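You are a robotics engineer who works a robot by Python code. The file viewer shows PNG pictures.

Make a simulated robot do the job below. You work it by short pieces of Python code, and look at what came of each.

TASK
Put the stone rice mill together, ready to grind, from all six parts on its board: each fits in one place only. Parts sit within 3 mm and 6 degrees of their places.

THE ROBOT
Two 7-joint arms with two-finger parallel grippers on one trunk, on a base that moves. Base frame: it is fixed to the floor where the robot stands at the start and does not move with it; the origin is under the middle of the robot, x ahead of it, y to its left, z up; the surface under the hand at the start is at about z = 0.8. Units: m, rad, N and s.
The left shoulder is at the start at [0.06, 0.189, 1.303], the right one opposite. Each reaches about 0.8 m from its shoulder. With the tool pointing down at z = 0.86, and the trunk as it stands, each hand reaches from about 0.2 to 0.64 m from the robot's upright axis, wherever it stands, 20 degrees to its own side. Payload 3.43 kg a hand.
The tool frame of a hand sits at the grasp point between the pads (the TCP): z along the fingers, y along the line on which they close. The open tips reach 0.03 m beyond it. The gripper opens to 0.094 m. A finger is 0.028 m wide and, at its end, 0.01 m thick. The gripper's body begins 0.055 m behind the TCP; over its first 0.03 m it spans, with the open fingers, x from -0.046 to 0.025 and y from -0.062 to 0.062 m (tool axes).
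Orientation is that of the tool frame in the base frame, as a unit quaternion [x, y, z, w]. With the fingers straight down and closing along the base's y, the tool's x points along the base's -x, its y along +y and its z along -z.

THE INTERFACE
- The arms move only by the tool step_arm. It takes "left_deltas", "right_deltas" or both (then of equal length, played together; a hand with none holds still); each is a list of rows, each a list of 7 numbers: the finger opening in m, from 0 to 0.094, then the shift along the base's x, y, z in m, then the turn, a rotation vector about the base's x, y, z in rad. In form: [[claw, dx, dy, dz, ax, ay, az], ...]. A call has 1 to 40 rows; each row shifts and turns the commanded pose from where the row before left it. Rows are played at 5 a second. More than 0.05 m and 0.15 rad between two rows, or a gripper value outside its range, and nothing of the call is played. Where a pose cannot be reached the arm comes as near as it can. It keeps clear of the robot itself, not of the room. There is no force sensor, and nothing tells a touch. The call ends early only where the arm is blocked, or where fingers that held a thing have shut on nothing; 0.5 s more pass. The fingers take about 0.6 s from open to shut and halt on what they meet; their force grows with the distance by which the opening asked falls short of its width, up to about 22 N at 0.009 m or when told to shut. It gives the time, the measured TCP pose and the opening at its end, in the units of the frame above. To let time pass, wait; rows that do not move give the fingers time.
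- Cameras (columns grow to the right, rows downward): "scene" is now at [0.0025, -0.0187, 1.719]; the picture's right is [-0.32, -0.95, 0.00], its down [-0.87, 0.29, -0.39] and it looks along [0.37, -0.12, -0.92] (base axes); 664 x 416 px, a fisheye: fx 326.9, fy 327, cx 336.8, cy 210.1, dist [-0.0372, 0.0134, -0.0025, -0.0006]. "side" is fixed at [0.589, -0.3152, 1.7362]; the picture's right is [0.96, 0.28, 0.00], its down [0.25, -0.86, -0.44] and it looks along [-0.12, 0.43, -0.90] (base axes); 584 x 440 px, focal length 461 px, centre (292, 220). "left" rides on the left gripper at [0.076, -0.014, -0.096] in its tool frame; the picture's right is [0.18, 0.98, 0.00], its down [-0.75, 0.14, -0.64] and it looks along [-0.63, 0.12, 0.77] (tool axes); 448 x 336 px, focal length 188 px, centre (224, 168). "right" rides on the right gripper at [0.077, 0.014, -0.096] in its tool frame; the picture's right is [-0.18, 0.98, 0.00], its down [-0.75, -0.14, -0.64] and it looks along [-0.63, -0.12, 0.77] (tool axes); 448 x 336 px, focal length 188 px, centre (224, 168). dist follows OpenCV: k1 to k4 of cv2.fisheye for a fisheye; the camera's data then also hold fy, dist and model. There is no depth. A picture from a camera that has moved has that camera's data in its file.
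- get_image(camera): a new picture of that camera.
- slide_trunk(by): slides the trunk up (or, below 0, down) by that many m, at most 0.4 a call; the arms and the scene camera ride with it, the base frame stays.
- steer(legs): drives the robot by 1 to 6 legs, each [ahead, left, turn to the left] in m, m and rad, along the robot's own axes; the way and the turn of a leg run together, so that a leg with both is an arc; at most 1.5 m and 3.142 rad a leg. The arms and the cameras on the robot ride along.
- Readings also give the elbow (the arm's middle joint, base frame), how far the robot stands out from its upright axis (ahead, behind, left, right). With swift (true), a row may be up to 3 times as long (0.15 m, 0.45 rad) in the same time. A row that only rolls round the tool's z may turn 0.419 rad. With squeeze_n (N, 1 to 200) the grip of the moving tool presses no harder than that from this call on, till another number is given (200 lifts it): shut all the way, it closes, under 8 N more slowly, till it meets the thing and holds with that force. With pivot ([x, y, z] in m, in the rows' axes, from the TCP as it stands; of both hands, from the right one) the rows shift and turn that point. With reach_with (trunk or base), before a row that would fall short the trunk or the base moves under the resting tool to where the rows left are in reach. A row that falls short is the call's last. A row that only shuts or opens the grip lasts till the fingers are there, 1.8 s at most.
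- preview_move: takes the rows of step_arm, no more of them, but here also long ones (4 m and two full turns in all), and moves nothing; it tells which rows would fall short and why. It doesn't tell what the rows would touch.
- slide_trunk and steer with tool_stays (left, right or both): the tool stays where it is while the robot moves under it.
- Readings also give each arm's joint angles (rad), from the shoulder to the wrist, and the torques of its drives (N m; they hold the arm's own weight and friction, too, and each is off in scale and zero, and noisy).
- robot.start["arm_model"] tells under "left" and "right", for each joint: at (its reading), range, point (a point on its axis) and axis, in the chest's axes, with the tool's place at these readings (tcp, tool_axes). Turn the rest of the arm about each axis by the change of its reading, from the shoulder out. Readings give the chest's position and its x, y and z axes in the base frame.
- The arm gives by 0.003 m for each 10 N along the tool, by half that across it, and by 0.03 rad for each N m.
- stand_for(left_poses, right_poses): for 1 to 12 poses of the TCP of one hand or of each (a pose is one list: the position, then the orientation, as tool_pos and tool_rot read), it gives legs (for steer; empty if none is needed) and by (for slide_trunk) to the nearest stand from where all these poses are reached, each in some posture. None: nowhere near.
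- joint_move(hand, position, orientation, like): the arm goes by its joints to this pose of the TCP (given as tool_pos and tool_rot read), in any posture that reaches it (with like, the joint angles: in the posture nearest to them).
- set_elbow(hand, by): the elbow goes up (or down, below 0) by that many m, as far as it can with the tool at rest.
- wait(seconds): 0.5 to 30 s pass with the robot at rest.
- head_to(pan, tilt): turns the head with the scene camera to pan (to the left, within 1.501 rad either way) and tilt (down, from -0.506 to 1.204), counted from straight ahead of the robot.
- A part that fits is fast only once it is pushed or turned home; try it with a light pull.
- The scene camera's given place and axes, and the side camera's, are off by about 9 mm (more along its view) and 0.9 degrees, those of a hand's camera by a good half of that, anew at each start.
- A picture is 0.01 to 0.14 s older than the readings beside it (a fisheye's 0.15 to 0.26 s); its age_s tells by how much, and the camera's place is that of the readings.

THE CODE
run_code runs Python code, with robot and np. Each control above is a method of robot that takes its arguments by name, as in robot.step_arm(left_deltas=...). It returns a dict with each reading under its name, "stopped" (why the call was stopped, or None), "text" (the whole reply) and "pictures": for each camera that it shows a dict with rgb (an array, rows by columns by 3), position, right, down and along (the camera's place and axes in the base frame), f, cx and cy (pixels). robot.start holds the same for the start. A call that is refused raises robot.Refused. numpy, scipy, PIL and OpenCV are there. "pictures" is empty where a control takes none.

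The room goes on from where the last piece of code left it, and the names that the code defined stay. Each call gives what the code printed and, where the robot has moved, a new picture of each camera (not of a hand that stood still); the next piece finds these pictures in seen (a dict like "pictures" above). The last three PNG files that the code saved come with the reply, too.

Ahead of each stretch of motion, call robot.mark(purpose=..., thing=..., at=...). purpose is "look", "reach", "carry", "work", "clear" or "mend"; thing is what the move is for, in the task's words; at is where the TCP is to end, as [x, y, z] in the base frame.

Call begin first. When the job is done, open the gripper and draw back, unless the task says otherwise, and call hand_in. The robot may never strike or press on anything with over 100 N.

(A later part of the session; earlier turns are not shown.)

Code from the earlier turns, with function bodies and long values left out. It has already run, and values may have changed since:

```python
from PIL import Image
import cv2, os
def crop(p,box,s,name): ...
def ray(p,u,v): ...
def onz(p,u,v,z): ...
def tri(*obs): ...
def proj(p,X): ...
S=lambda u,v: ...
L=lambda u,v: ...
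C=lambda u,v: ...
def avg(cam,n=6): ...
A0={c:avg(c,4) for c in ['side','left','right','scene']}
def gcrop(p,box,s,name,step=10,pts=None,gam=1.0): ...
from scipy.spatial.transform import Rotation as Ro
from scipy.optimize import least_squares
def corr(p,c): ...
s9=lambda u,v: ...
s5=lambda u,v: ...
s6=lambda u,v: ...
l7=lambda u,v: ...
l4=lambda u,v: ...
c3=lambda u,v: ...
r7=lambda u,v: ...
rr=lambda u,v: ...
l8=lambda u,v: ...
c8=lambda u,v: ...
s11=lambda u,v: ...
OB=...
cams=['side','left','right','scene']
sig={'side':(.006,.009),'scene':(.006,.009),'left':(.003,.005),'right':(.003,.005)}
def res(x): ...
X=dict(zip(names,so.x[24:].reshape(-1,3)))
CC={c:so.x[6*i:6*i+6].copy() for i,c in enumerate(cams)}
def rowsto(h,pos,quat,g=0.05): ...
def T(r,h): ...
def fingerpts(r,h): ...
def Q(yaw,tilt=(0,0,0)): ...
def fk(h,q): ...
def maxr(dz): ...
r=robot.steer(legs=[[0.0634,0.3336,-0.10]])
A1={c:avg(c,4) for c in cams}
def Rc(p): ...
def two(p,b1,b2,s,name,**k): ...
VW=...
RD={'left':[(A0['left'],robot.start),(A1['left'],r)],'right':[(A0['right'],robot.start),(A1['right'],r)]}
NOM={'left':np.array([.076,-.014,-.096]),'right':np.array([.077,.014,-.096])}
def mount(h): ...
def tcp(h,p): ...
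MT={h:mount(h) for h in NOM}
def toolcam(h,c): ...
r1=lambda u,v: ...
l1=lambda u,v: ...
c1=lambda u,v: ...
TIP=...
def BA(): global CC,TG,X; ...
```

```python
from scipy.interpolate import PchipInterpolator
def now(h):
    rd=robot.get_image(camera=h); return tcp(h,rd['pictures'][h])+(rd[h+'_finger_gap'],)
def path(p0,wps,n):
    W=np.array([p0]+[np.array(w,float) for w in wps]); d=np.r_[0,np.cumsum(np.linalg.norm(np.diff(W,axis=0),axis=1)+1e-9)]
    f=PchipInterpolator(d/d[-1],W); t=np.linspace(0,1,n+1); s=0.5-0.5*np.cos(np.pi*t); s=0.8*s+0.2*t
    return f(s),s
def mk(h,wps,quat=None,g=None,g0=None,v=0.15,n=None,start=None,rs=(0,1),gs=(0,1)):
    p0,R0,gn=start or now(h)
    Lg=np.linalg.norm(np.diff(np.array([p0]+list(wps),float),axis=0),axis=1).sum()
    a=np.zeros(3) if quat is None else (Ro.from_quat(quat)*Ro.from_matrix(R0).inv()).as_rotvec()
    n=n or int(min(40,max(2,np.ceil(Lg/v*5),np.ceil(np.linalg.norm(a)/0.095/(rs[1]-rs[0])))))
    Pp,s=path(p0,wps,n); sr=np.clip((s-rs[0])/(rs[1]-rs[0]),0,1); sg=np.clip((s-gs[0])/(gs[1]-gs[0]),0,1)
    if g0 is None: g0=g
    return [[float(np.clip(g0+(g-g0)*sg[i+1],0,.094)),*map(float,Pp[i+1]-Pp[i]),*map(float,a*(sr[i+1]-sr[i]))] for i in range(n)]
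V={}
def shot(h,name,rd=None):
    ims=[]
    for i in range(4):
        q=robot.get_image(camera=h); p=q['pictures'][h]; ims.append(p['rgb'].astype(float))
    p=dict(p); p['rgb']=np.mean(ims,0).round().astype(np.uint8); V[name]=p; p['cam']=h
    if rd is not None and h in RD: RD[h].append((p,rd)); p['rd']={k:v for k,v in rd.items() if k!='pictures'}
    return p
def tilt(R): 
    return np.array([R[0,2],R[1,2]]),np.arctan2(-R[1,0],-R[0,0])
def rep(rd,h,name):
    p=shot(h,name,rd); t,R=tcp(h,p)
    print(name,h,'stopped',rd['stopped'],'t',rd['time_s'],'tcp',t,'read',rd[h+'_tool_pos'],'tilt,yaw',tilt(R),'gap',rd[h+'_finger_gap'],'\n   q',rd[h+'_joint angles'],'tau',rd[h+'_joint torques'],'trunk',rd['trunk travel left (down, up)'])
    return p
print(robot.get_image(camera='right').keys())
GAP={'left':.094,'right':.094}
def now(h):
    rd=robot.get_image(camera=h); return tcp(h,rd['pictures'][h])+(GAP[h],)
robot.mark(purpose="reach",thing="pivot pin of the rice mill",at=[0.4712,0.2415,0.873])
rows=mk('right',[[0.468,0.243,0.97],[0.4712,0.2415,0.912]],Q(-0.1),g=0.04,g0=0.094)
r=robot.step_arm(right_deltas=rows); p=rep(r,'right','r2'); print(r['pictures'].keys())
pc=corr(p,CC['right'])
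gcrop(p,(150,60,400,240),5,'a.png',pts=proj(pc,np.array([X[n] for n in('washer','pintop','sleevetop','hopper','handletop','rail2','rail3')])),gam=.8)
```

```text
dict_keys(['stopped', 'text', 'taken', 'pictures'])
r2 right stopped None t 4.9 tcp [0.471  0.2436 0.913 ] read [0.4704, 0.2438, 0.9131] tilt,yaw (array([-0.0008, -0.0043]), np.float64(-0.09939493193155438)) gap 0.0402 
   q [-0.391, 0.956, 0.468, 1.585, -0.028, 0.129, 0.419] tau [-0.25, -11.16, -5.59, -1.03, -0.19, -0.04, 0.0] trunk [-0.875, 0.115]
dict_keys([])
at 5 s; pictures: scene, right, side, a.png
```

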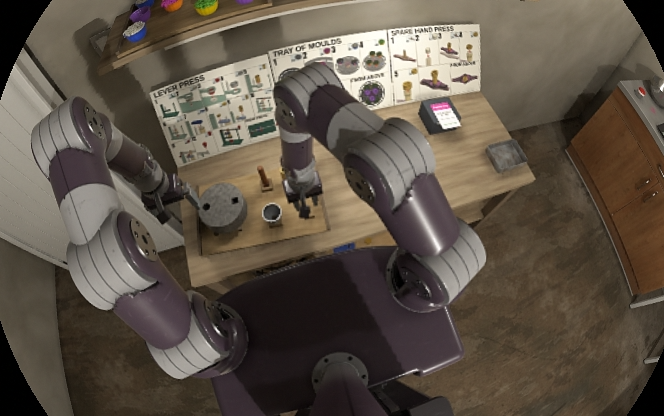

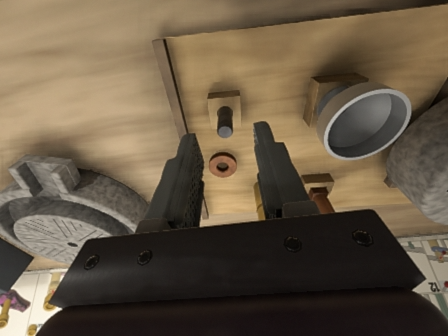

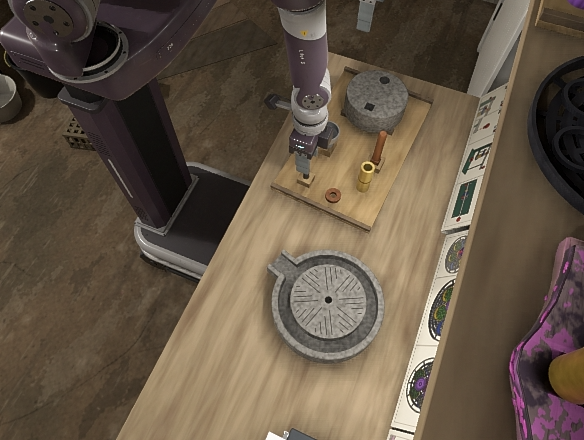

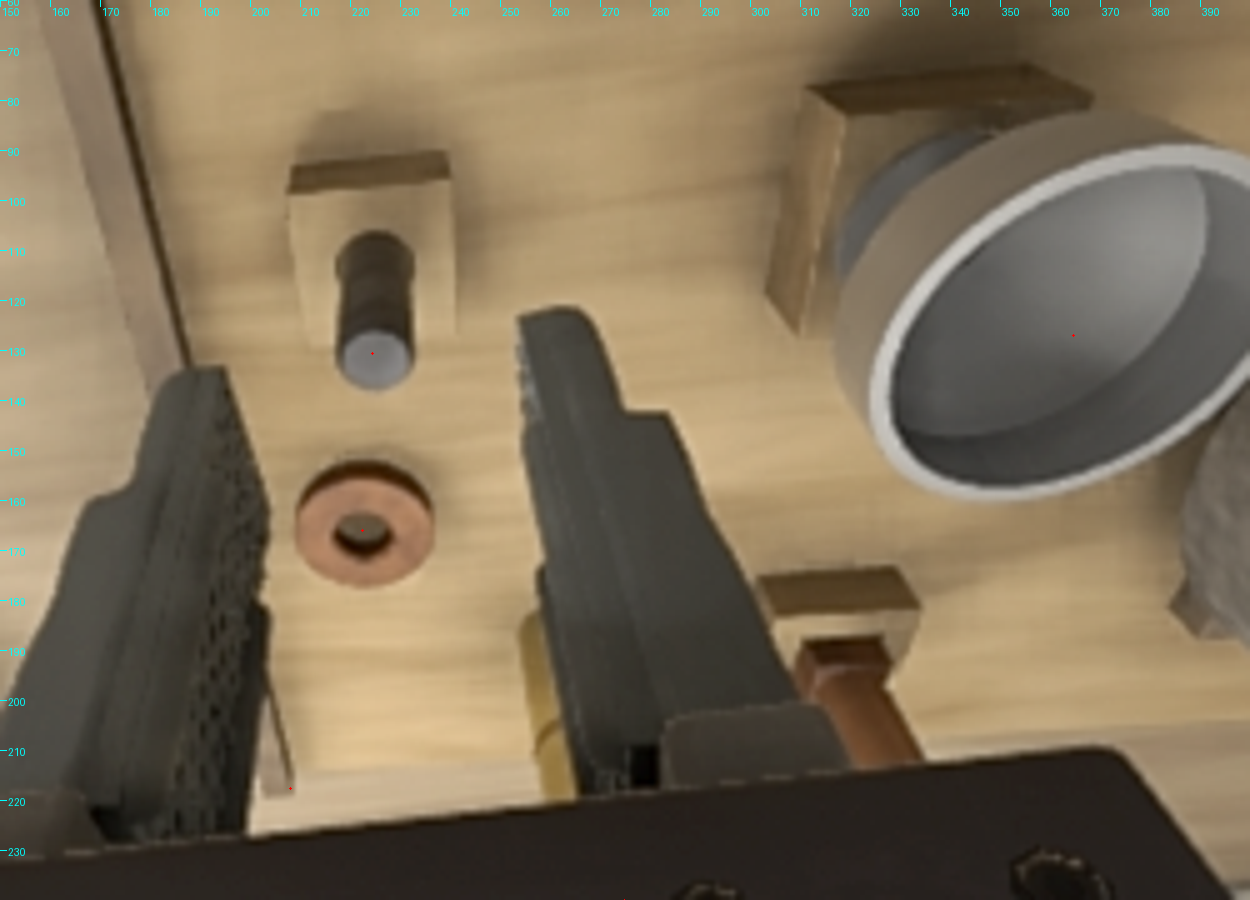

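```python
from scipy.ndimage import map_coordinates, gaussian_filter1d
def edges(p,uv,nrm,w=2.5,pol=0,ch=None):
    im=p['rgb'].astype(float); s=np.arange(-w-1,w+1.01,.1); t=np.stack([-nrm[:,1],nrm[:,0]],1); prof=0
    for k in(-.7,0,.7):
        q=uv[:,None]+s[None,:,None]*nrm[:,None]+k*t[:,None]-.5
        prof=prof+np.stack([map_coordinates(im[...,c],[q[...,1],q[...,0]],order=3,mode='nearest') for c in range(3)],-1)/3
    d=gaussian_filter1d(prof,3,axis=1,order=1)*10
    g=np.linalg.norm(d,axis=2)/1.73 if pol==0 else pol*(d@(np.ones(3)/3 if ch is None else np.array(ch)))
    g[:,np.abs(s)>w]=-1e9; i=g.argmax(1); st=g.max(1); st[np.abs(s[i])>w-.15]=0
    H,W=im.shape[:2]; st[(uv[:,0]<2)|(uv[:,0]>W-2)|(uv[:,1]<2)|(uv[:,1]>H-2)]=0
    return uv+s[i][:,None]*nrm,st
def circ(c,rad,th): return np.array(c)+rad*np.stack([np.cos(th),np.sin(th),0*th],1)
def fitc(pc,c,rad,pol=0,w=2.5,n=72,rng=(0,360),fixr=False,mins=3,mask=None,ch=None,it=3):
    c=np.array(c,float); th=np.radians(np.linspace(*rng,n,endpoint=False))
    for k in range(it):
        uv=proj(pc,circ(c,rad,th)); t=proj(pc,circ(c,rad,th+.01))-uv; nr=np.stack([t[:,1],-t[:,0]],1); nr/=np.linalg.norm(nr,axis=1)[:,None]
        nr*=np.sign(((uv-proj(pc,c))*nr).sum(1))[:,None]
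        e,st=edges(pc,uv,nr,w if k==0 else min(w,1.5),pol,ch); ok=st>mins
        if mask is not None: ok&=mask(uv)
        E=np.array([onz(pc,u,v,c[2])[:2] for u,v in e[ok]])
        so=least_squares(lambda x:np.linalg.norm(E-x[:2],axis=1)-(rad if fixr else x[2]),[c[0],c[1],rad],loss='cauchy',f_scale=np.linalg.norm(c-pc['position'])/pc['f']*.25,x_scale=.001,gtol=1e-14)
        c[:2]=so.x[:2]; rad=rad if fixr else so.x[2]
    return dict(c=c,r=round(float(rad),5),uv=proj(pc,c)[0],e=e[ok],n=int(ok.sum()),rms=round(float(np.median(np.abs(so.fun))*1.5),5))
def sh(n,f): print(n,f['c'],'r',f['r'],'uv',f['uv'].round(2),'n',f['n'],'rms',f['rms'])
VW['r2']=('right',V['r2'])
def cv(k): return corr(VW[k][1],CC[VW[k][0]])
def setob(n,k,uv): OB[n]=[o for o in OB.get(n,[]) if o[0]!=k]+[(k,float(uv[0]),float(uv[1]))]
E=[]
for k,n,rad,pol,kw in [('r2','pintop',.006,-1,dict(ch=[-1,0,1])),('r2','washer',.016,-1,dict(ch=[1,-1,0],mins=1.5)),('r2','hopper',.0245,1,{}),('r2','hole',.0065,1,{}),
    ('right1','hopper',.0245,1,{}),('left1','hopper',.0245,1,{}),('left','hopper',.0245,1,{}),('side','hopper',.0245,1,dict(w=1.5)),
    ('right','hole',.0065,1,{}),('left','hole',.0065,1,{}),('side','hole',.0065,1,{}),
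    ('right1','pintop',.006,-1,dict(ch=[-1,0,1],w=1.5)),('left','pintop',.006,-1,dict(ch=[-1,0,1],w=1.5)),
    ('right','sleevetop',.008,1,{}),('left','sleevetop',.008,1,{}),('side','sleevetop',.008,1,{}),('left1','sleevetop',.008,1,{}),('right1','sleevetop',.008,1,{}),
    ('side','feed',.0115,1,{}),('left1','feed',.0115,1,{}),('right1','feed',.0115,1,{})]:
    f=fitc(cv(k),X[n],rad,pol,**kw); sh(k+' '+n,f); print('     old',[np.round(o[1:],2) for o in OB[n] if o[0]==k])
    if n!='pintop': setob(n,k,f['uv'])
    if k=='r2':E+=list(f['e'])
setob('pintop','r2',(150+376.5/5,60+360/5))
OB['rail1']=[o for o in OB['rail1'] if o[0]!='side']; setob('rail3','r2',(150+294/5,60+795/5))
BA()
two(V['r2'],(190,80,260,185),(40,200,110,305),8,'a.png',pts=E,gam=.8)
```

```text
r2 pintop [0.472  0.2417 0.8619] r 0.00644 uv [225.06 131.32] n 54 rms 0.00013
     old []
r2 washer [0.5438 0.2177 0.8176] r 0.01769 uv [222.67 167.01] n 72 rms 0.00023
     old []
r2 hopper [0.4922 0.345  0.8758] r 0.02633 uv [365.24 129.32] n 72 rms 7e-05
     old []
r2 hole [ 0.5945 -0.0351  0.8599] r 0.00658 uv [ 72.69 244.78] n 72 rms 0.00023
     old []
right1 hopper [0.4917 0.3448 0.8758] r 0.02594 uv [281.63 108.21] n 72 rms 0.0002
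     old []
left1 hopper [0.4907 0.3454 0.8758] r 0.02622 uv [41.19 35.76] n 72 rms 0.00014
     old []
left hopper [0.4913 0.3448 0.8758] r 0.02626 uv [257.47 135.57] n 72 rms 0.0002
     old [array([257.29, 134.43])]
side hopper [0.4904 0.3452 0.8758] r 0.02618 uv [327.2  130.58] n 72 rms 0.00034
     old [array([327.33, 130.67])]
right hole [ 0.5939 -0.0376  0.8599] r 0.00586 uv [239.74 187.27] n 72 rms 0.00037
     old [array([239.71, 187.14])]
left hole [ 0.5939 -0.0373  0.8599] r 0.00712 uv [ 35.9  146.42] n 72 rms 0.0002
     old [array([ 35.62, 146.38])]
side hole [ 0.5934 -0.038   0.8599] r 0.0069 uv [328.46 299.92] n 72 rms 4e-05
     old [array([328.5 , 299.83])]
right1 pintop [0.4718 0.2417 0.8619] r 0.00613 uv [217.38 110.65] n 71 rms 0.00025
     old [array([217.25, 110.75])]
left pintop [0.4711 0.2415 0.8619] r 0.00619 uv [196.39 109.34] n 68 rms 0.00017
     old [array([196.29, 109.43])]
right sleevetop [0.6017 0.2624 0.8935] r 0.009 uv [386.33 182.97] n 72 rms 0.00042
     old [array([386.29, 182.86])]
left sleevetop [0.6015 0.2617 0.8935] r 0.00948 uv [199.02 183.95] n 72 rms 0.00024
     old [array([199.14, 184.14])]
side sleevetop [0.6014 0.2615 0.8935] r 0.00941 uv [367.87 167.45] n 72 rms 2e-05
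     old [array([367.89, 167.22])]
left1 sleevetop [0.6012 0.2634 0.8935] r 0.00956 uv [ 14.27 123.23] n 70 rms 0.00023
     old [array([ 13.5 , 122.75])]
right1 sleevetop [0.6023 0.2623 0.8935] r 0.00929 uv [246.79 175.05] n 72 rms 0.00032
     old [array([246.62, 174.75])]
side feed [0.5872 0.529  0.8821] r 0.01222 uv [384.7   80.26] n 72 rms 0.00026
     old [array([384.73,  80.18])]
left1 feed [0.5878 0.5288 0.8821] r 0.01239 uv [197.19 124.5 ] n 72 rms 0.00021
     old [array([197., 124.])]
right1 feed [0.5879 0.5293 0.8821] r 0.01209 uv [396.   132.35] n 72 rms 1e-05
     old [array([395.5, 132. ])]
cost 50.569085760744414 [(('rail2', 'scene'), np.float64(0.9)), (('rail2', 'scene'), np.float64(0.8)), (('rail3', 'scene'), np.float64(0.8)), (('left', -1, -1), np.float64(-1.2))]
side [ 0.003  -0.003   0.0014  0.0004  0.0091 -0.0101] [0.004  0.0039 0.0028 0.0038 0.004  0.002 ]
left [ 0.0005  0.0026  0.0127 -0.0044  0.0012  0.0007] [0.0003 0.0012 0.0018 0.0017 0.0015 0.0011]
right [-0.0015 -0.0035  0.0058 -0.0038 -0.0014  0.0004] [0.0002 0.0012 0.0018 0.0015 0.0011 0.0009]
scene [-0.0166 -0.0038 -0.0131  0.0133  0.0038 -0.0113] [0.005  0.0047 0.0039 0.0048 0.0054 0.0016]
tip [0.0138 0.0474 0.0291]
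washer [0.5437 0.2178 0.8182] [0.0008 0.0004 0.0021]
pintop [0.4724 0.2416 0.8621] [0.0008 0.0003 0.0021]
sleevetop [0.6029 0.2625 0.8938] [0.0007 0.0005 0.002 ]
hopper [0.492 0.345 0.876] [0.0007 0.0003 0.0021]
handletop [0.6152 0.3304 0.9306] [0.0008 0.0005 0.0021]
hole [ 0.5958 -0.0378  0.8599] [0.0008 0.0006 0.0021]
feed [0.5884 0.5286 0.8829] [0.0009 0.0005 0.0022]
sp1 [ 0.4579 -0.0029  0.8469] [0.0008 0.0005 0.0021]
sp2 [0.4793 0.0435 0.8457] [0.0008 0.0005 0.0021]
sp3 [0.5131 0.0191 0.8486] [0.0008 0.0005 0.0021]
rail1 [0.4781 0.6114 0.8173] [0.0009 0.0006 0.0025]
rail2 [0.4009 0.2095 0.8157] [0.0008 0.0005 0.0022]
rail3 [0.6455 0.1628 0.8177] [0.0011 0.0006 0.0022]
square [0.5703 0.4351 0.8845] [0.001  0.0011 0.0025]
at 5 s; pictures: a.png
```

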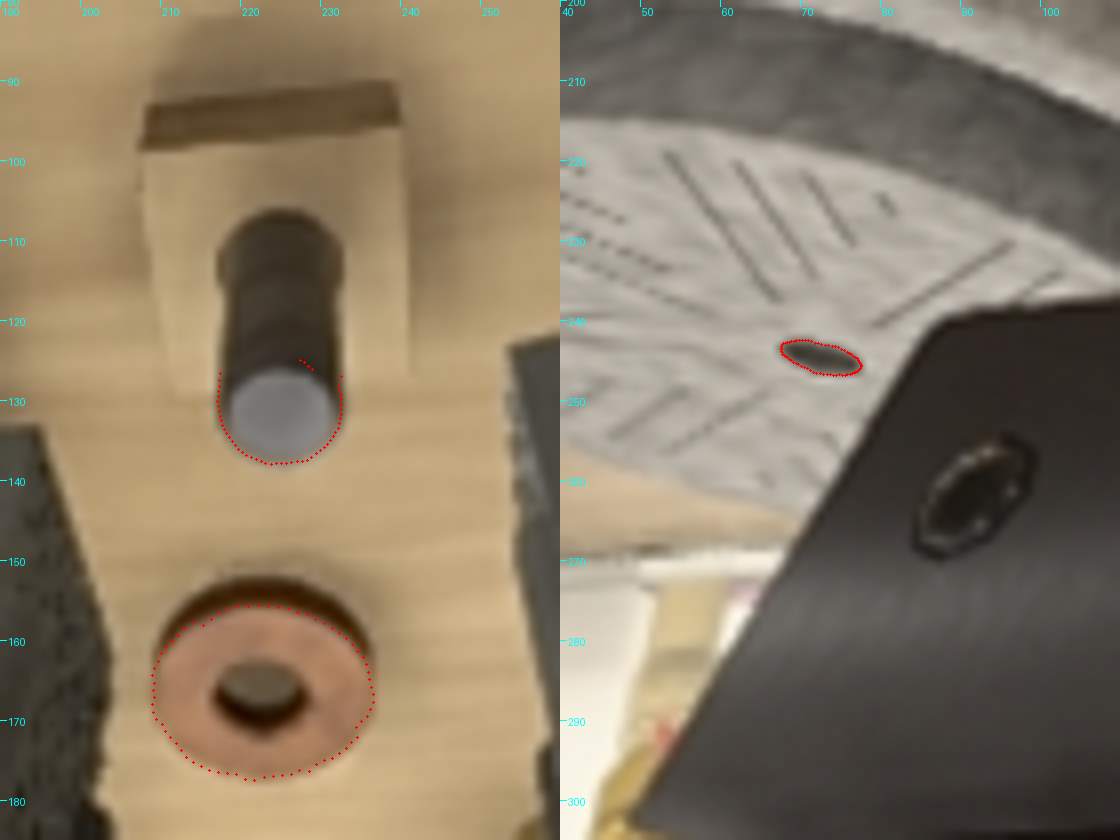

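```python
robot.mark(purpose="reach",thing="pivot pin of the rice mill",at=[0.4724,0.2416,0.873])
rows=mk('right',[[0.4724,0.2416,0.873]],Q(-0.1),g=0.026,g0=0.04,v=0.06)+[[0,0,0,0,0,0,0]]
r=robot.step_arm(right_deltas=rows); p=rep(r,'right','r3')
pc=corr(p,CC['right']); th=np.linspace(0,6.283,36)
gcrop(p,(180,100,290,210),9,'a.png',pts=np.vstack([proj(pc,circ(X['pintop'],.006,th)),proj(pc,circ(X['pintop']-[0,0,.036],.006,th))]),gam=.7)
```

```text
r3 right stopped None t 6.6 tcp [0.4714 0.2424 0.8729] read [0.471, 0.2416, 0.8725] tilt,yaw (array([-0.0025,  0.003 ]), np.float64(-0.10159352596147364)) gap 0.0129 
   q [-0.38, 1.087, 0.466, 1.482, 0.023, 0.106, 0.358] tau [-0.08, -11.76, -5.1, -1.23, -0.26, -0.04, 0.04] trunk [-0.875, 0.115]
at 7 s; pictures: scene, right, side, a.png
```

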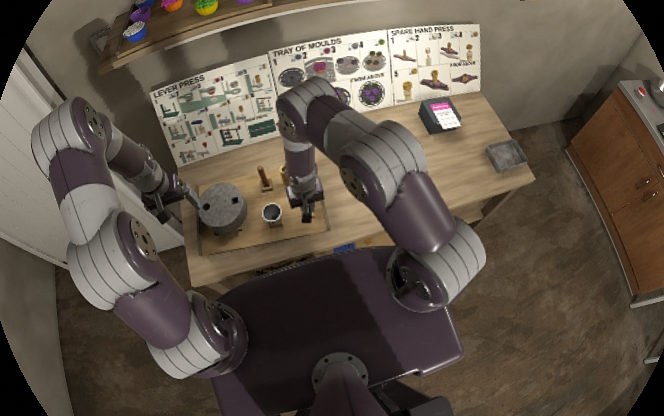

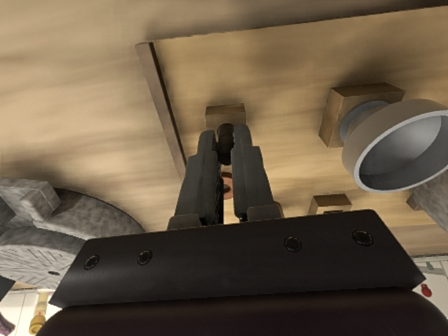

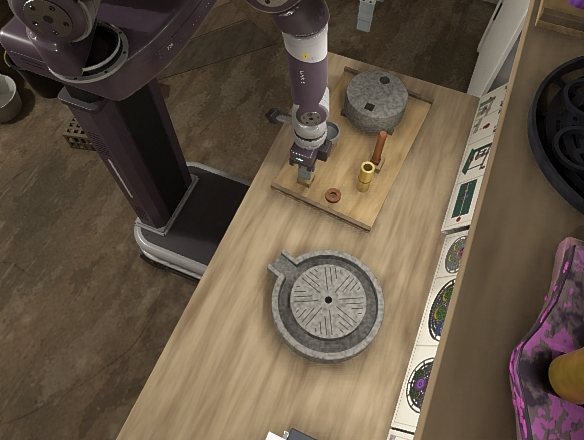

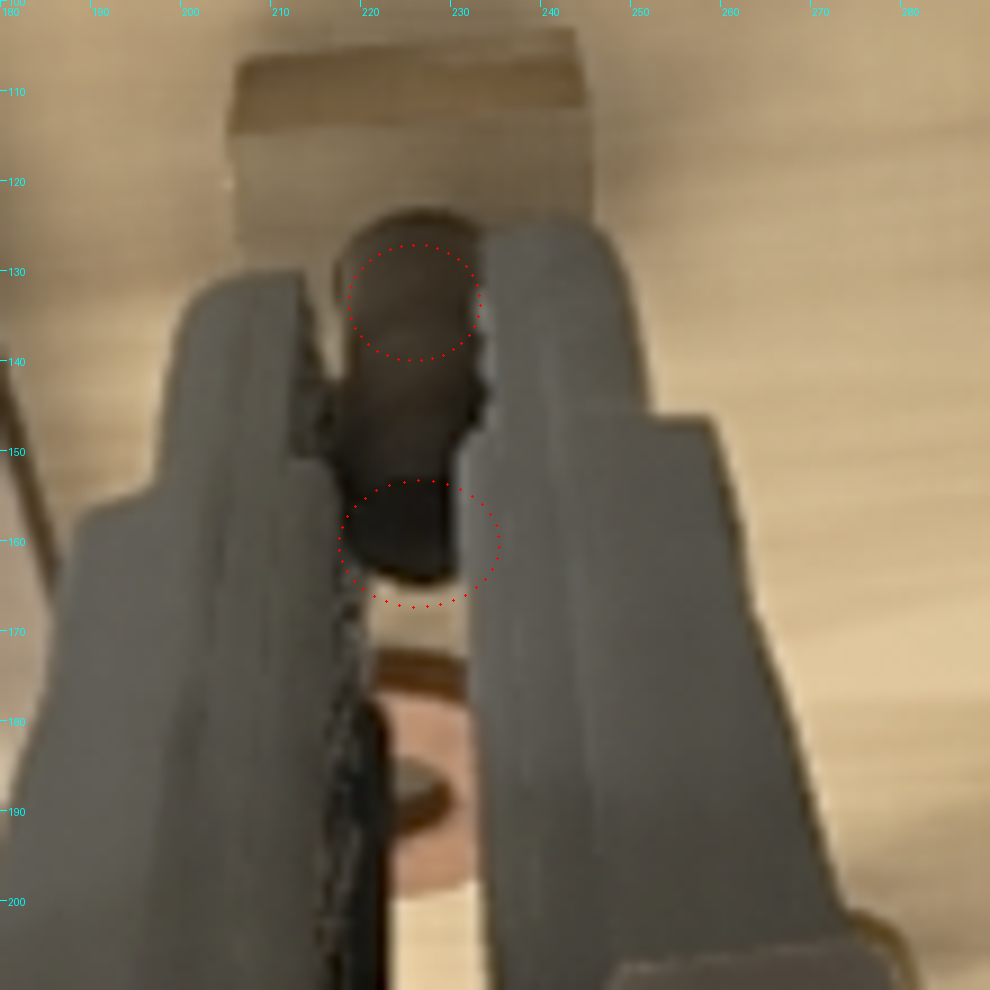

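```python
VW['r3']=('right',V['r3'])
a2=lambda u,v:('r2',190+u/8,80+v/8); a3=lambda u,v:('r3',180+u/9,100+v/9)
OB['ph1']=[a2(141,151),a3(229,134),l7(190,92)]; OB['ph2']=[a2(401,125),a3(586,106),l7(318,143),rr(408,301)]
OB['ph1']=OB['ph1'][:2]+[s9(62,582)]
OB['pb1']=[a2(148,106),a3(238,61),l7(200,74),s9(62,610)]; OB['pb2']=[a2(392,80),a3(574,29)]
f=fitc(cv('r3'),X['hopper'],.0262,1,w=3); sh('hop',f); setob('hopper','r3',f['uv'])
f=fitc(cv('r3'),X['hole'],.0068,1,w=3); sh('hole',f); setob('hole','r3',f['uv'])
BA()
pc=cv('r3'); zt=(X['ph1'][2]+X['ph2'][2])/2
for k in('r2','r3'):
    f=fitc(cv(k),[*X['pintop'][:2],zt],.0075,1,rng=(130,270)); sh('holder',f)
gcrop(p,(180,100,290,210),9,'a.png',pts=np.vstack([proj(pc,circ(X['pintop'],.006,th)),proj(pc,circ(f['c'],f['r'],th)),proj(pc,circ(X['washer'],.0177,th))]),gam=.5)
```

```text
hop [0.4907 0.3462 0.876 ] r 0.02656 uv [409.36 158.67] n 52 rms 9e-05
hole [ 0.5923 -0.0344  0.8599] r 0.00666 uv [ 54.05 273.33] n 72 rms 0.00024
cost 89.58865367882173 [(('washer', 'right1'), np.float64(0.7)), (('hopper', 'r2'), np.float64(1.1)), (('hopper', 'r2'), np.float64(-1.1)), (('hopper', 'r3'), np.float64(-1.0)), (('hole', 'r3'), np.float64(0.8)), (('rail2', 'scene'), np.float64(0.9)), (('rail2', 'scene'), np.float64(0.8)), (('rail3', 'scene'), np.float64(0.8)), (('ph1', 'r2'), np.float64(-1.1)), (('pb1', 'r2'), np.float64(-0.8)), (('pb1', 'r3'), np.float64(0.9)), (('pb2', 'r2'), np.float64(0.9)), (('left', -1, -1), np.float64(-1.1))]
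side [ 0.0035 -0.0019  0.001   0.002   0.0082 -0.0092] [0.0039 0.0038 0.0028 0.0038 0.0039 0.0019]
left [ 0.0002  0.0035  0.0123 -0.0011  0.0034  0.0025] [0.0003 0.0013 0.0019 0.0015 0.0015 0.0011]
right [-0.0017 -0.0023  0.0056  0.0013 -0.0005  0.0014] [0.0002 0.0013 0.0019 0.0014 0.0011 0.0009]
scene [-0.0168 -0.0052 -0.014   0.0115  0.0039 -0.0114] [0.005  0.0049 0.0039 0.005  0.0054 0.0017]
tip [0.0138 0.0473 0.0284]
washer [0.543  0.2182 0.8187] [0.0008 0.0004 0.0022]
pintop [0.4718 0.2419 0.863 ] [0.0007 0.0003 0.0022]
sleevetop [0.6025 0.2629 0.8936] [0.0007 0.0005 0.0022]
hopper [0.4913 0.3457 0.8766] [0.0007 0.0004 0.0022]
handletop [0.6149 0.3308 0.9306] [0.0007 0.0005 0.0022]
hole [ 0.5952 -0.0376  0.8588] [0.0008 0.0006 0.0022]
feed [0.5879 0.529  0.8833] [0.0009 0.0005 0.0023]
sp1 [ 0.4573 -0.0025  0.8468] [0.0007 0.0005 0.0022]
sp2 [0.4787 0.0439 0.8457] [0.0008 0.0005 0.0022]
sp3 [0.5124 0.0195 0.8483] [0.0008 0.0005 0.0022]
rail1 [0.4774 0.6119 0.8184] [0.0008 0.0006 0.0026]
rail2 [0.4001 0.21   0.8162] [0.0008 0.0005 0.0023]
rail3 [0.6449 0.1632 0.8174] [0.001  0.0005 0.0024]
square [0.5698 0.4356 0.8849] [0.001  0.0011 0.0027]
ph1 [0.4538 0.23   0.8231] [0.0008 0.0003 0.0024]
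ph2 [0.4591 0.2605 0.8258] [0.0008 0.0003 0.0023]
pb1 [0.4534 0.2299 0.8087] [0.0008 0.0003 0.0025]
pb2 [0.465  0.2606 0.7927] [0.0026 0.0005 0.0071]
holder [0.4736 0.2414 0.8245] r 0.00817 uv [225.18 114.15] n 72 rms 0.00013
holder [0.4725 0.2423 0.8245] r 0.00831 uv [226.85 132.39] n 72 rms 4e-05
at 7 s; pictures: a.png
```

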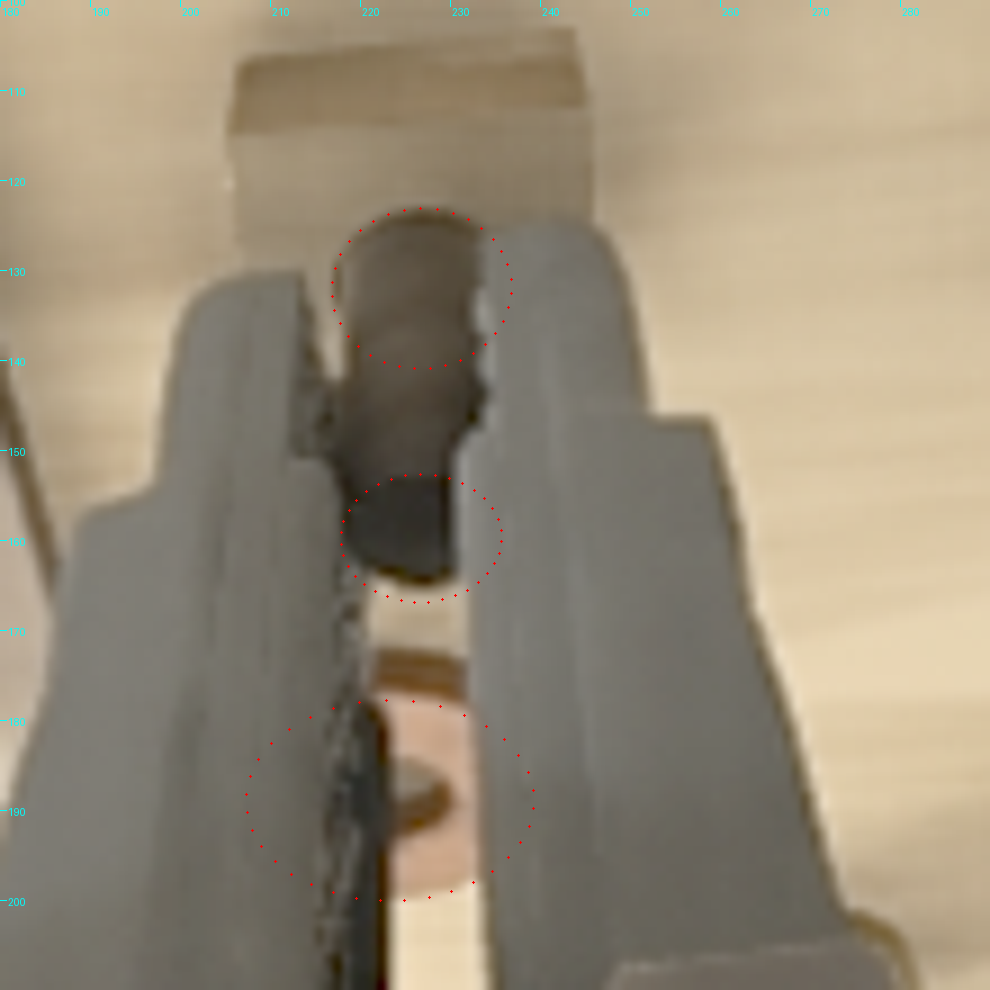

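```python
robot.mark(purpose="carry",thing="pivot pin into the bed stone's centre hole",at=[0.595,-0.0377,0.90])
rows=mk('right',[[0.4714,0.2424,0.897],[0.4714,0.2424,0.905],[0.49,0.20,0.945],[0.56,0.04,0.955],[0.595,-0.0377,0.945]],Q(-0.2),g=0,v=0.16,rs=(.15,1))
print(robot.preview_move(right_deltas=rows)['text'])
r=robot.step_arm(right_deltas=rows); p=rep(r,'right','r4'); VW['r4']=('right',p)
pc=cv('r4')
gcrop(p,(130,50,320,230),5,'a.png',pts=np.vstack([proj(pc,circ(X['hole'],.0068,th)),proj(pc,circ(X['hole'],.0745,th))]),gam=.8)
gcrop(p,(195,100,265,175),12,'b.png',gam=.6)
s=shot('side','s4'); gcrop(s,(270,220,390,350),7,'c.png',gam=.8)
```

```text
every row is in reach
r4 right stopped None t 10.2 tcp [ 0.5953 -0.0393  0.9444] read [0.5951, -0.0398, 0.9446] tilt,yaw (array([ 0.004 , -0.0025]), np.float64(-0.2002595793546921)) gap 0.0129 
   q [0.264, 1.23, 0.188, 1.072, 0.0, 0.644, -0.164] tau [-0.29, -14.81, -7.72, -4.29, -0.23, 0.03, 0.12] trunk [-0.875, 0.115]
at 10 s; pictures: scene, right, side, a.png, b.png, c.png
```

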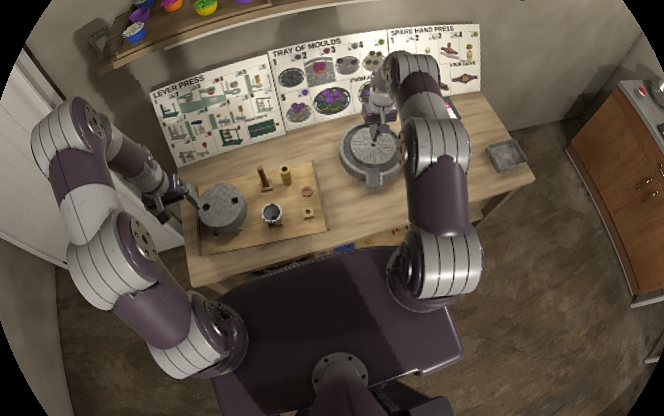

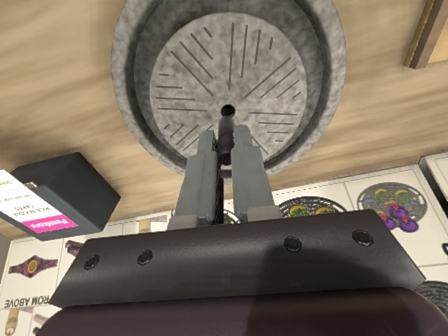

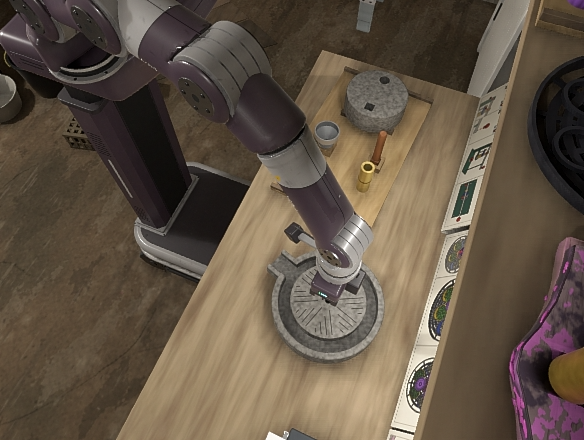

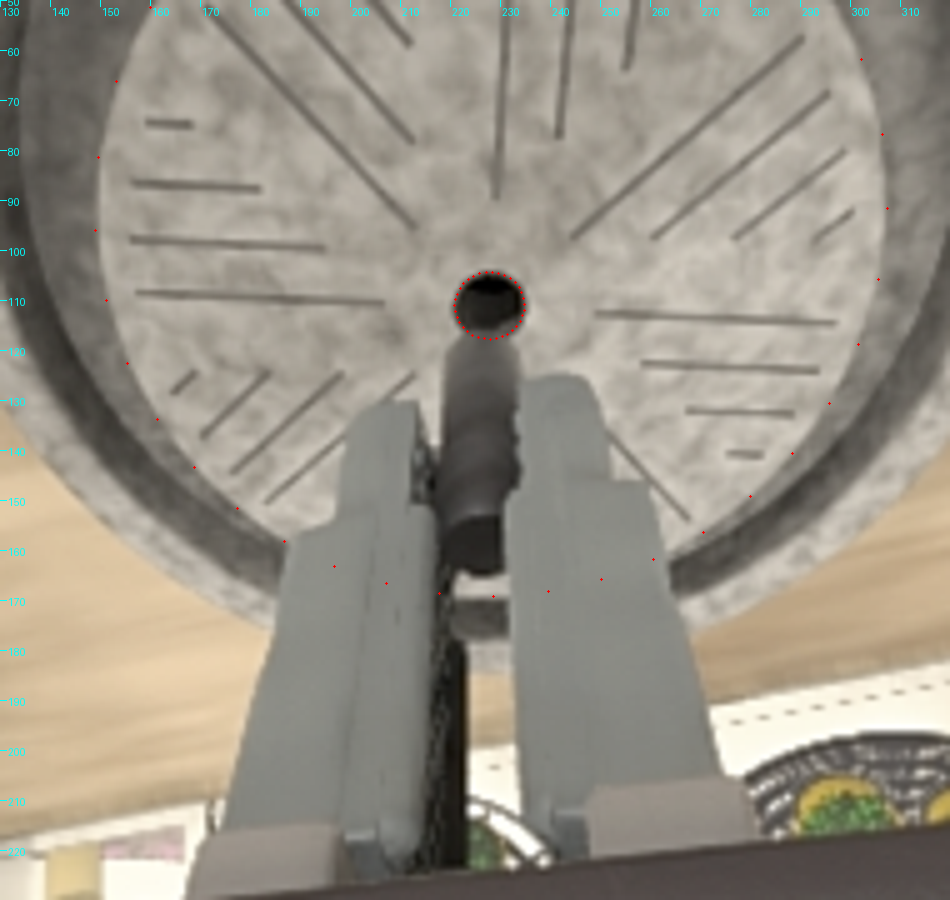

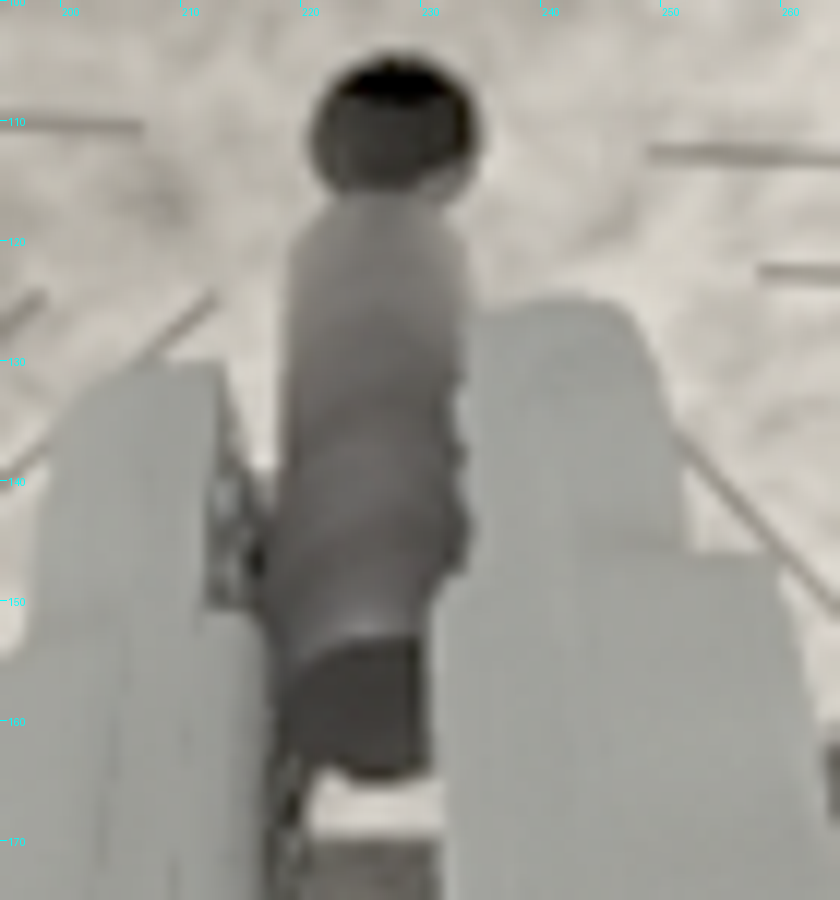

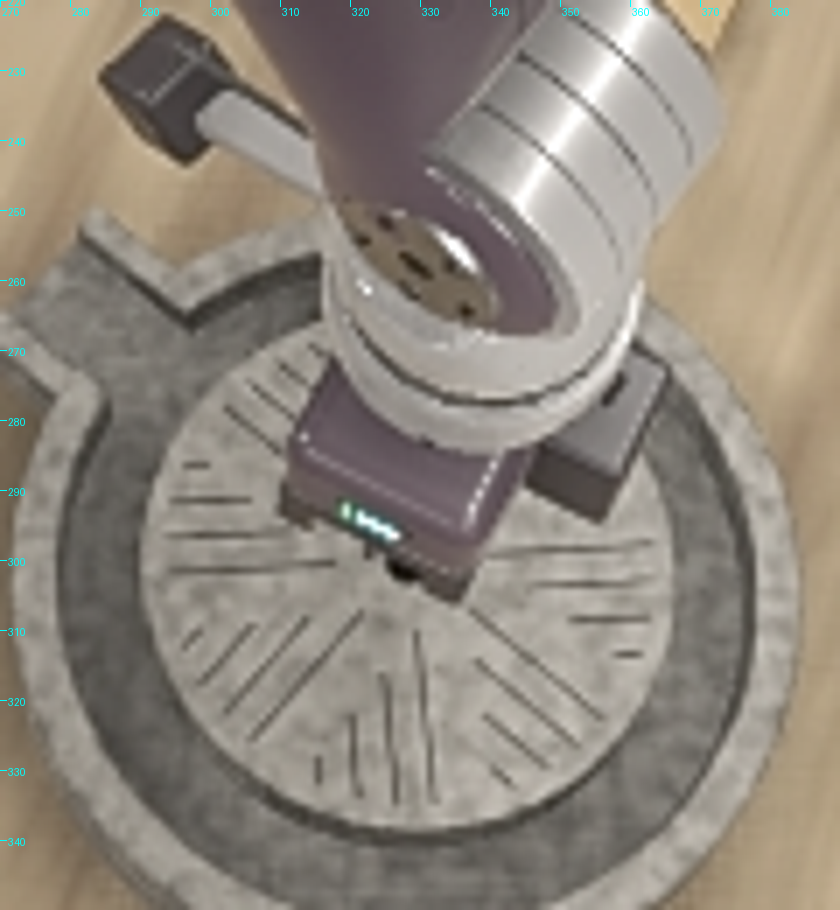

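```python
ED={}   # (point name, ring name) -> {view: edge pixels}
DV={}; RAD={}
def cv(k):
    c,p=VW[k]; q=corr(p,CC[c]); return corr(q,DV[k]) if k in DV else q
def onzs(p,uv,z):
    d=p['along']+np.outer((uv[:,0]-p['cx'])/p['f'],p['right'])+np.outer((uv[:,1]-p['cy'])/p['f'],p['down'])
    return p['position']+d*((z-p['position'][2])/d[:,2])[:,None]
def BA(show=None):
    global CC,TG
    names=list(OB); vs=[k for k in VW if VW[k][0]!='side']; rings=list(ED)
    X0=np.array([X[n] if n in X else tri(*[(cv(c),u,v) for c,u,v in OB[n]])[0] for n in names]); nX=3*len(names)
    def res(x,lab=False):
        cs={c:x[6*i:6*i+6] for i,c in enumerate(cams)}; XX=dict(zip(names,x[27:27+nX].reshape(-1,3))); dv=dict(zip(vs,x[27+nX:27+nX+6*len(vs)].reshape(-1,6))); ra=x[27+nX+6*len(vs):]
        cc={k:corr(p,cs[c]+dv.get(k,0)) for k,(c,p) in VW.items()}; r=[];l=[]
        for n in names:
            for c,u,v in OB[n]: r+=list((proj(cc[c],XX[n])[0]-[u,v])/(0.25 if n in GOOD else .5)); l+=[(n,c)]*2
        w,g,zt=x[24:27]
        for h in TIP:
            tc=toolcam(h,cs[h])
            for (a,b),uv in TIP[h].items(): r+=list((proj(tc,[a*w,b*g,zt])[0]-uv)/0.35); l+=[(h,a,b)]*2
        for key,rad in zip(rings,ra):
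            c=XX[key[0]]
            for k,e in ED[key].items():
                q=onzs(cc[k],e,c[2]); d=q-c; q2=c+d*rad/np.linalg.norm(d,axis=1)[:,None]
                r+=list(np.sign(np.linalg.norm(d,axis=1)-rad)*np.linalg.norm(proj(cc[k],q2)-e,axis=1)/0.7)
        r+=[(w-.014)/.0005,(g-.047)/.0005,(zt-.03)/.001]
        for c in cams: r+=list(cs[c][:3]/sig[c][0]/[1,1,2])+list(cs[c][3:]/sig[c][1])
        for k in vs: r+=list(dv[k][:3]/.0007)+list(dv[k][3:]/.002)
        return (np.array(r),l) if lab else np.array(r)
    x0=np.r_[np.concatenate([CC[c] for c in cams]),TG,X0.ravel(),np.concatenate([DV.get(k,np.zeros(6)) for k in vs]),[RAD[k] for k in rings]]
    so=least_squares(res,x0,loss='soft_l1',f_scale=1.5,x_scale=0.001,ftol=1e-4,max_nfev=25)
    rr_,l=res(so.x,True); print('cost',round(so.cost,1),[(a,round(float(b),1)) for a,b in zip(l,rr_) if abs(b)>2.5])
    x=so.x; CC={c:x[6*i:6*i+6].copy() for i,c in enumerate(cams)}; TG=x[24:27]; X.update(zip(names,x[27:27+nX].reshape(-1,3)))
    DV.update(zip(vs,x[27+nX:27+nX+6*len(vs)].reshape(-1,6))); RAD.update(zip(rings,x[27+nX+6*len(vs):]))
    sd=np.sqrt(np.diag(np.linalg.pinv(so.jac.T@so.jac)))
    for i,c in enumerate(cams): print(c,CC[c],sd[6*i:6*i+6])
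    print('tip',TG,{k:round(float(v),5) for k,v in RAD.items()})
    for i,n in enumerate(names):
        if show is None or n in show: print(n,X[n])
    for k in vs[-4:]: print(k,DV[k])
GOOD={'hole','hopper','sleevetop','feed','washer','pintop'}
OB.pop('pb2')
def infinger(uv,g='closed'):
    return ~((uv[:,1]>120)&(uv[:,0]>175)&(uv[:,0]<275))
key=('hole','bed'); ED[key]={}; RAD[key]=.074
for k,m in(('r4',infinger),('right',None),('side',None),('left',lambda uv:(uv[:,1]<142)|(uv[:,0]<30)),('r2',lambda uv:(uv[:,1]<232)|(uv[:,0]<55))):
    f=fitc(cv(k),X['hole'],.074,-1,mask=m,mins=6); sh('bed '+k,f); ED[key][k]=f['e']
f=fitc(cv('r4'),X['hole'],.0068,1,mask=lambda uv:uv[:,1]<114); sh('hole',f); setob('hole','r4',f['uv'])
BA()
```

```text
bed r4 [ 0.595  -0.0374  0.8588] r 0.07407 uv [228.02 111.07] n 50 rms 0.00017
bed right [ 0.5955 -0.0376  0.8588] r 0.0748 uv [239.75 187.26] n 72 rms 0.00039
bed side [ 0.5948 -0.0379  0.8588] r 0.07439 uv [328.36 300.15] n 72 rms 0.00028
bed left [ 0.5955 -0.0377  0.8588] r 0.07481 uv [ 36.16 146.33] n 24 rms 0.00035
bed r2 [ 0.5949 -0.0365  0.8588] r 0.07409 uv [ 72.87 244.29] n 36 rms 0.00036
hole [ 0.5956 -0.0377  0.8588] r 0.00706 uv [227.99 111.68] n 44 rms 0.00014
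cost 43.0 [(('left', -1, -1), -2.9)]
side [ 0.0047 -0.0004  0.0013  0.0028  0.0066 -0.0089] [0.004  0.0034 0.0025 0.0034 0.0041 0.0025]
left [0.0003 0.0028 0.0134 0.0008 0.0028 0.0027] [0.0004 0.0008 0.0016 0.0031 0.0023 0.0017]
right [-0.0015 -0.0029  0.0066  0.0037 -0.0017  0.001 ] [0.0003 0.0007 0.0016 0.0022 0.0019 0.0015]
scene [-0.0094 -0.0052 -0.016   0.0098 -0.0017 -0.0101] [0.0045 0.0052 0.0037 0.0053 0.0048 0.0031]
tip [0.0138 0.0474 0.0298] {('hole', 'bed'): 0.07455}
washer [0.5427 0.2183 0.8163]
pintop [0.4715 0.242  0.8608]
sleevetop [0.6022 0.2625 0.8922]
hopper [0.491  0.3453 0.8754]
handletop [0.6149 0.3303 0.9291]
hole [ 0.5949 -0.0379  0.8566]
feed [0.5876 0.5289 0.8824]
sp1 [ 0.4569 -0.0025  0.8446]
sp2 [0.4784 0.044  0.8435]
sp3 [0.5121 0.0195 0.8461]
rail1 [0.4771 0.6113 0.8171]
rail2 [0.3998 0.2101 0.8147]
rail3 [0.6448 0.1631 0.8149]
square [0.5699 0.4365 0.8829]
ph1 [0.4534 0.2299 0.8224]
ph2 [0.4586 0.2603 0.8247]
pb1 [0.4529 0.2299 0.8076]
scene1 [-0.0002 -0.     -0.      0.0005 -0.0015 -0.0008]
r2 [ 0.0002 -0.0006 -0.0006  0.0012 -0.0004 -0.0004]
r3 [-0.0003  0.0002  0.0005 -0.0002 -0.0001 -0.0007]
r4 [-0.0003 -0.0001 -0.0002  0.0002 -0.0005 -0.0002]
at 10 s; pictures: none, as the robot has not moved
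```

```python
def ttcp(k):
    h,p=VW[k]; return tcp(h,corr(p,DV.get(k,np.zeros(6))))
t3,R3=ttcp('r3'); t4,R4=ttcp('r4'); print(t3,t4,tilt(R3),tilt(R4))
tc=toolcam('right',CC['right']); tc['rgb']=V['r4']['rgb']
top=R3.T@(X['pintop']-t3); print('top in tool',top)
f=fitc(tc,top,.0055,1,rng=(130,230),fixr=True,w=3); sh('top far',f); E=list(f['e'])
f=fitc(tc,top,.0055,1,rng=(-50,20),fixr=True,w=3); sh('top near',f); E+=list(f['e'])
for k in('r2','r3'):
    f=fitc(cv(k),[*X['pintop'][:2],.8237],.008,1,rng=(130,270)); sh('holder',f); print(R3.T@(f['c']-t3))
for z in(.061,.063,.065):
    print(z,onz(tc,195+372/12,100+195/12,z),onz(tc,195+289/12,100+265/12,z-.002),onz(tc,195+468/12,100+255/12,z-.002))
print('hole in tool',R4.T@(X['hole']-t4))
gcrop(V['r4'],(205,100,250,175),13,'b.png',gam=1,pts=np.vstack([E,proj(tc,circ([0,0,.061],.0065,th)),proj(tc,circ([0,0,.063],.0052,th)),proj(tc,circ([0,0,top[2]],.0055,th))]))
```

```text
[0.4718 0.2419 0.8727] [ 0.595  -0.0395  0.9445] (array([-0.0024,  0.0024]), np.float64(-0.10107640255815371)) (array([ 0.0035, -0.0029]), np.float64(-0.20041198251425787))
top in tool [0.0002 0.0001 0.0119]
top far [-0.0003 -0.0003  0.0119] r 0.0055 uv [226.91 159.26] n 57 rms 0.00014
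top near [-0.0007 -0.0004  0.0119] r 0.0055 uv [226.92 159.71] n 72 rms 1e-05
holder [0.4722 0.2419 0.8237] r 0.00814 uv [225.18 114.16] n 72 rms 0.00014
[-0.0005 -0.0001  0.049 ]
holder [0.4724 0.242  0.8237] r 0.0083 uv [226.89 132.42] n 72 rms 3e-05
[-0.0007  0.      0.049 ]
0.061 [0.008 0.001 0.061] [ 0.0048 -0.0056  0.059 ] [0.0032 0.007  0.059 ]
0.063 [0.0071 0.0008 0.063 ] [ 0.0038 -0.0059  0.061 ] [0.0022 0.0069 0.061 ]
0.065 [0.0062 0.0007 0.065 ] [ 0.0029 -0.0061  0.063 ] [0.0012 0.0069 0.063 ]
hole in tool [0.0008 0.0018 0.0879]
at 10 s; pictures: b.png
```

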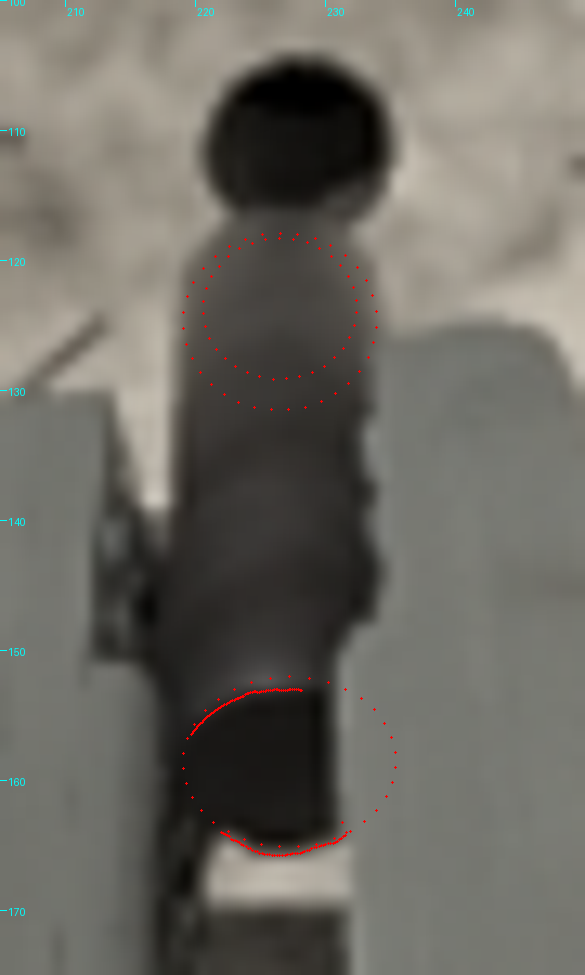

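```python
pin_t=np.array([-0.0005,0,0.066])
tip=t4+R4@pin_t; d=X['hole']+[0,0,.003]-tip; print(d)
def rel(h,d,g,n=4,a=(0,0,0)):
    _,s=path(np.zeros(3),[[1,0,0]],n); return [[g,*map(float,np.array(d)*k),*map(float,np.array(a)*k)] for k in np.diff(s)]
r=robot.step_arm(right_deltas=rel('right',d,0)); p=rep(r,'right','r5'); VW['r5']=('right',p)
def bedfit(k,mask,zs=.003):
    pc=cv(k); f=fitc(pc,X['hole'],.0745,-1,mask=mask,mins=6,n=120)
    c=pc['position']+(f['c']-pc['position'])*RB/f['r']; return c,f
RB=fitc(cv('r4'),X['hole'],.0745,-1,mask=infinger,mins=6,n=120)['r']
c4,_=bedfit('r4',infinger); h4=fitc(cv('r4'),X['hole'],.0068,1,mask=lambda uv:uv[:,1]<114)['c']
c5,f=bedfit('r5',infinger); t5,R5=ttcp('r5'); print(RB,c4,h4,c5,'tip',t5+R5@pin_t,'err',c5-(t5+R5@pin_t))
gcrop(p,(195,100,265,175),12,'b.png',gam=.8,pts=proj(cv('r5'),circ(c5,.0071,th)))
```

```text
[-0.0008  0.002  -0.0189]
r5 right stopped None t 11.3 tcp [ 0.5948 -0.0371  0.9255] read [0.5934, -0.0368, 0.9243] tilt,yaw (array([ 0.0048, -0.0017]), np.float64(-0.1980145055686116)) gap 0.0129 
   q [0.26, 1.281, 0.188, 1.035, 0.0, 0.628, -0.161] tau [-0.19, -14.84, -7.06, -3.68, -0.24, -0.07, -0.03] trunk [-0.875, 0.115]
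0.07448 [ 0.5948 -0.0378  0.8566] [ 0.5954 -0.038   0.8566] [ 0.5951 -0.0376  0.8572] tip [ 0.5956 -0.0373  0.8596] err [-0.0005 -0.0002 -0.0024]
at 11 s; pictures: scene, right, side, b.png
```

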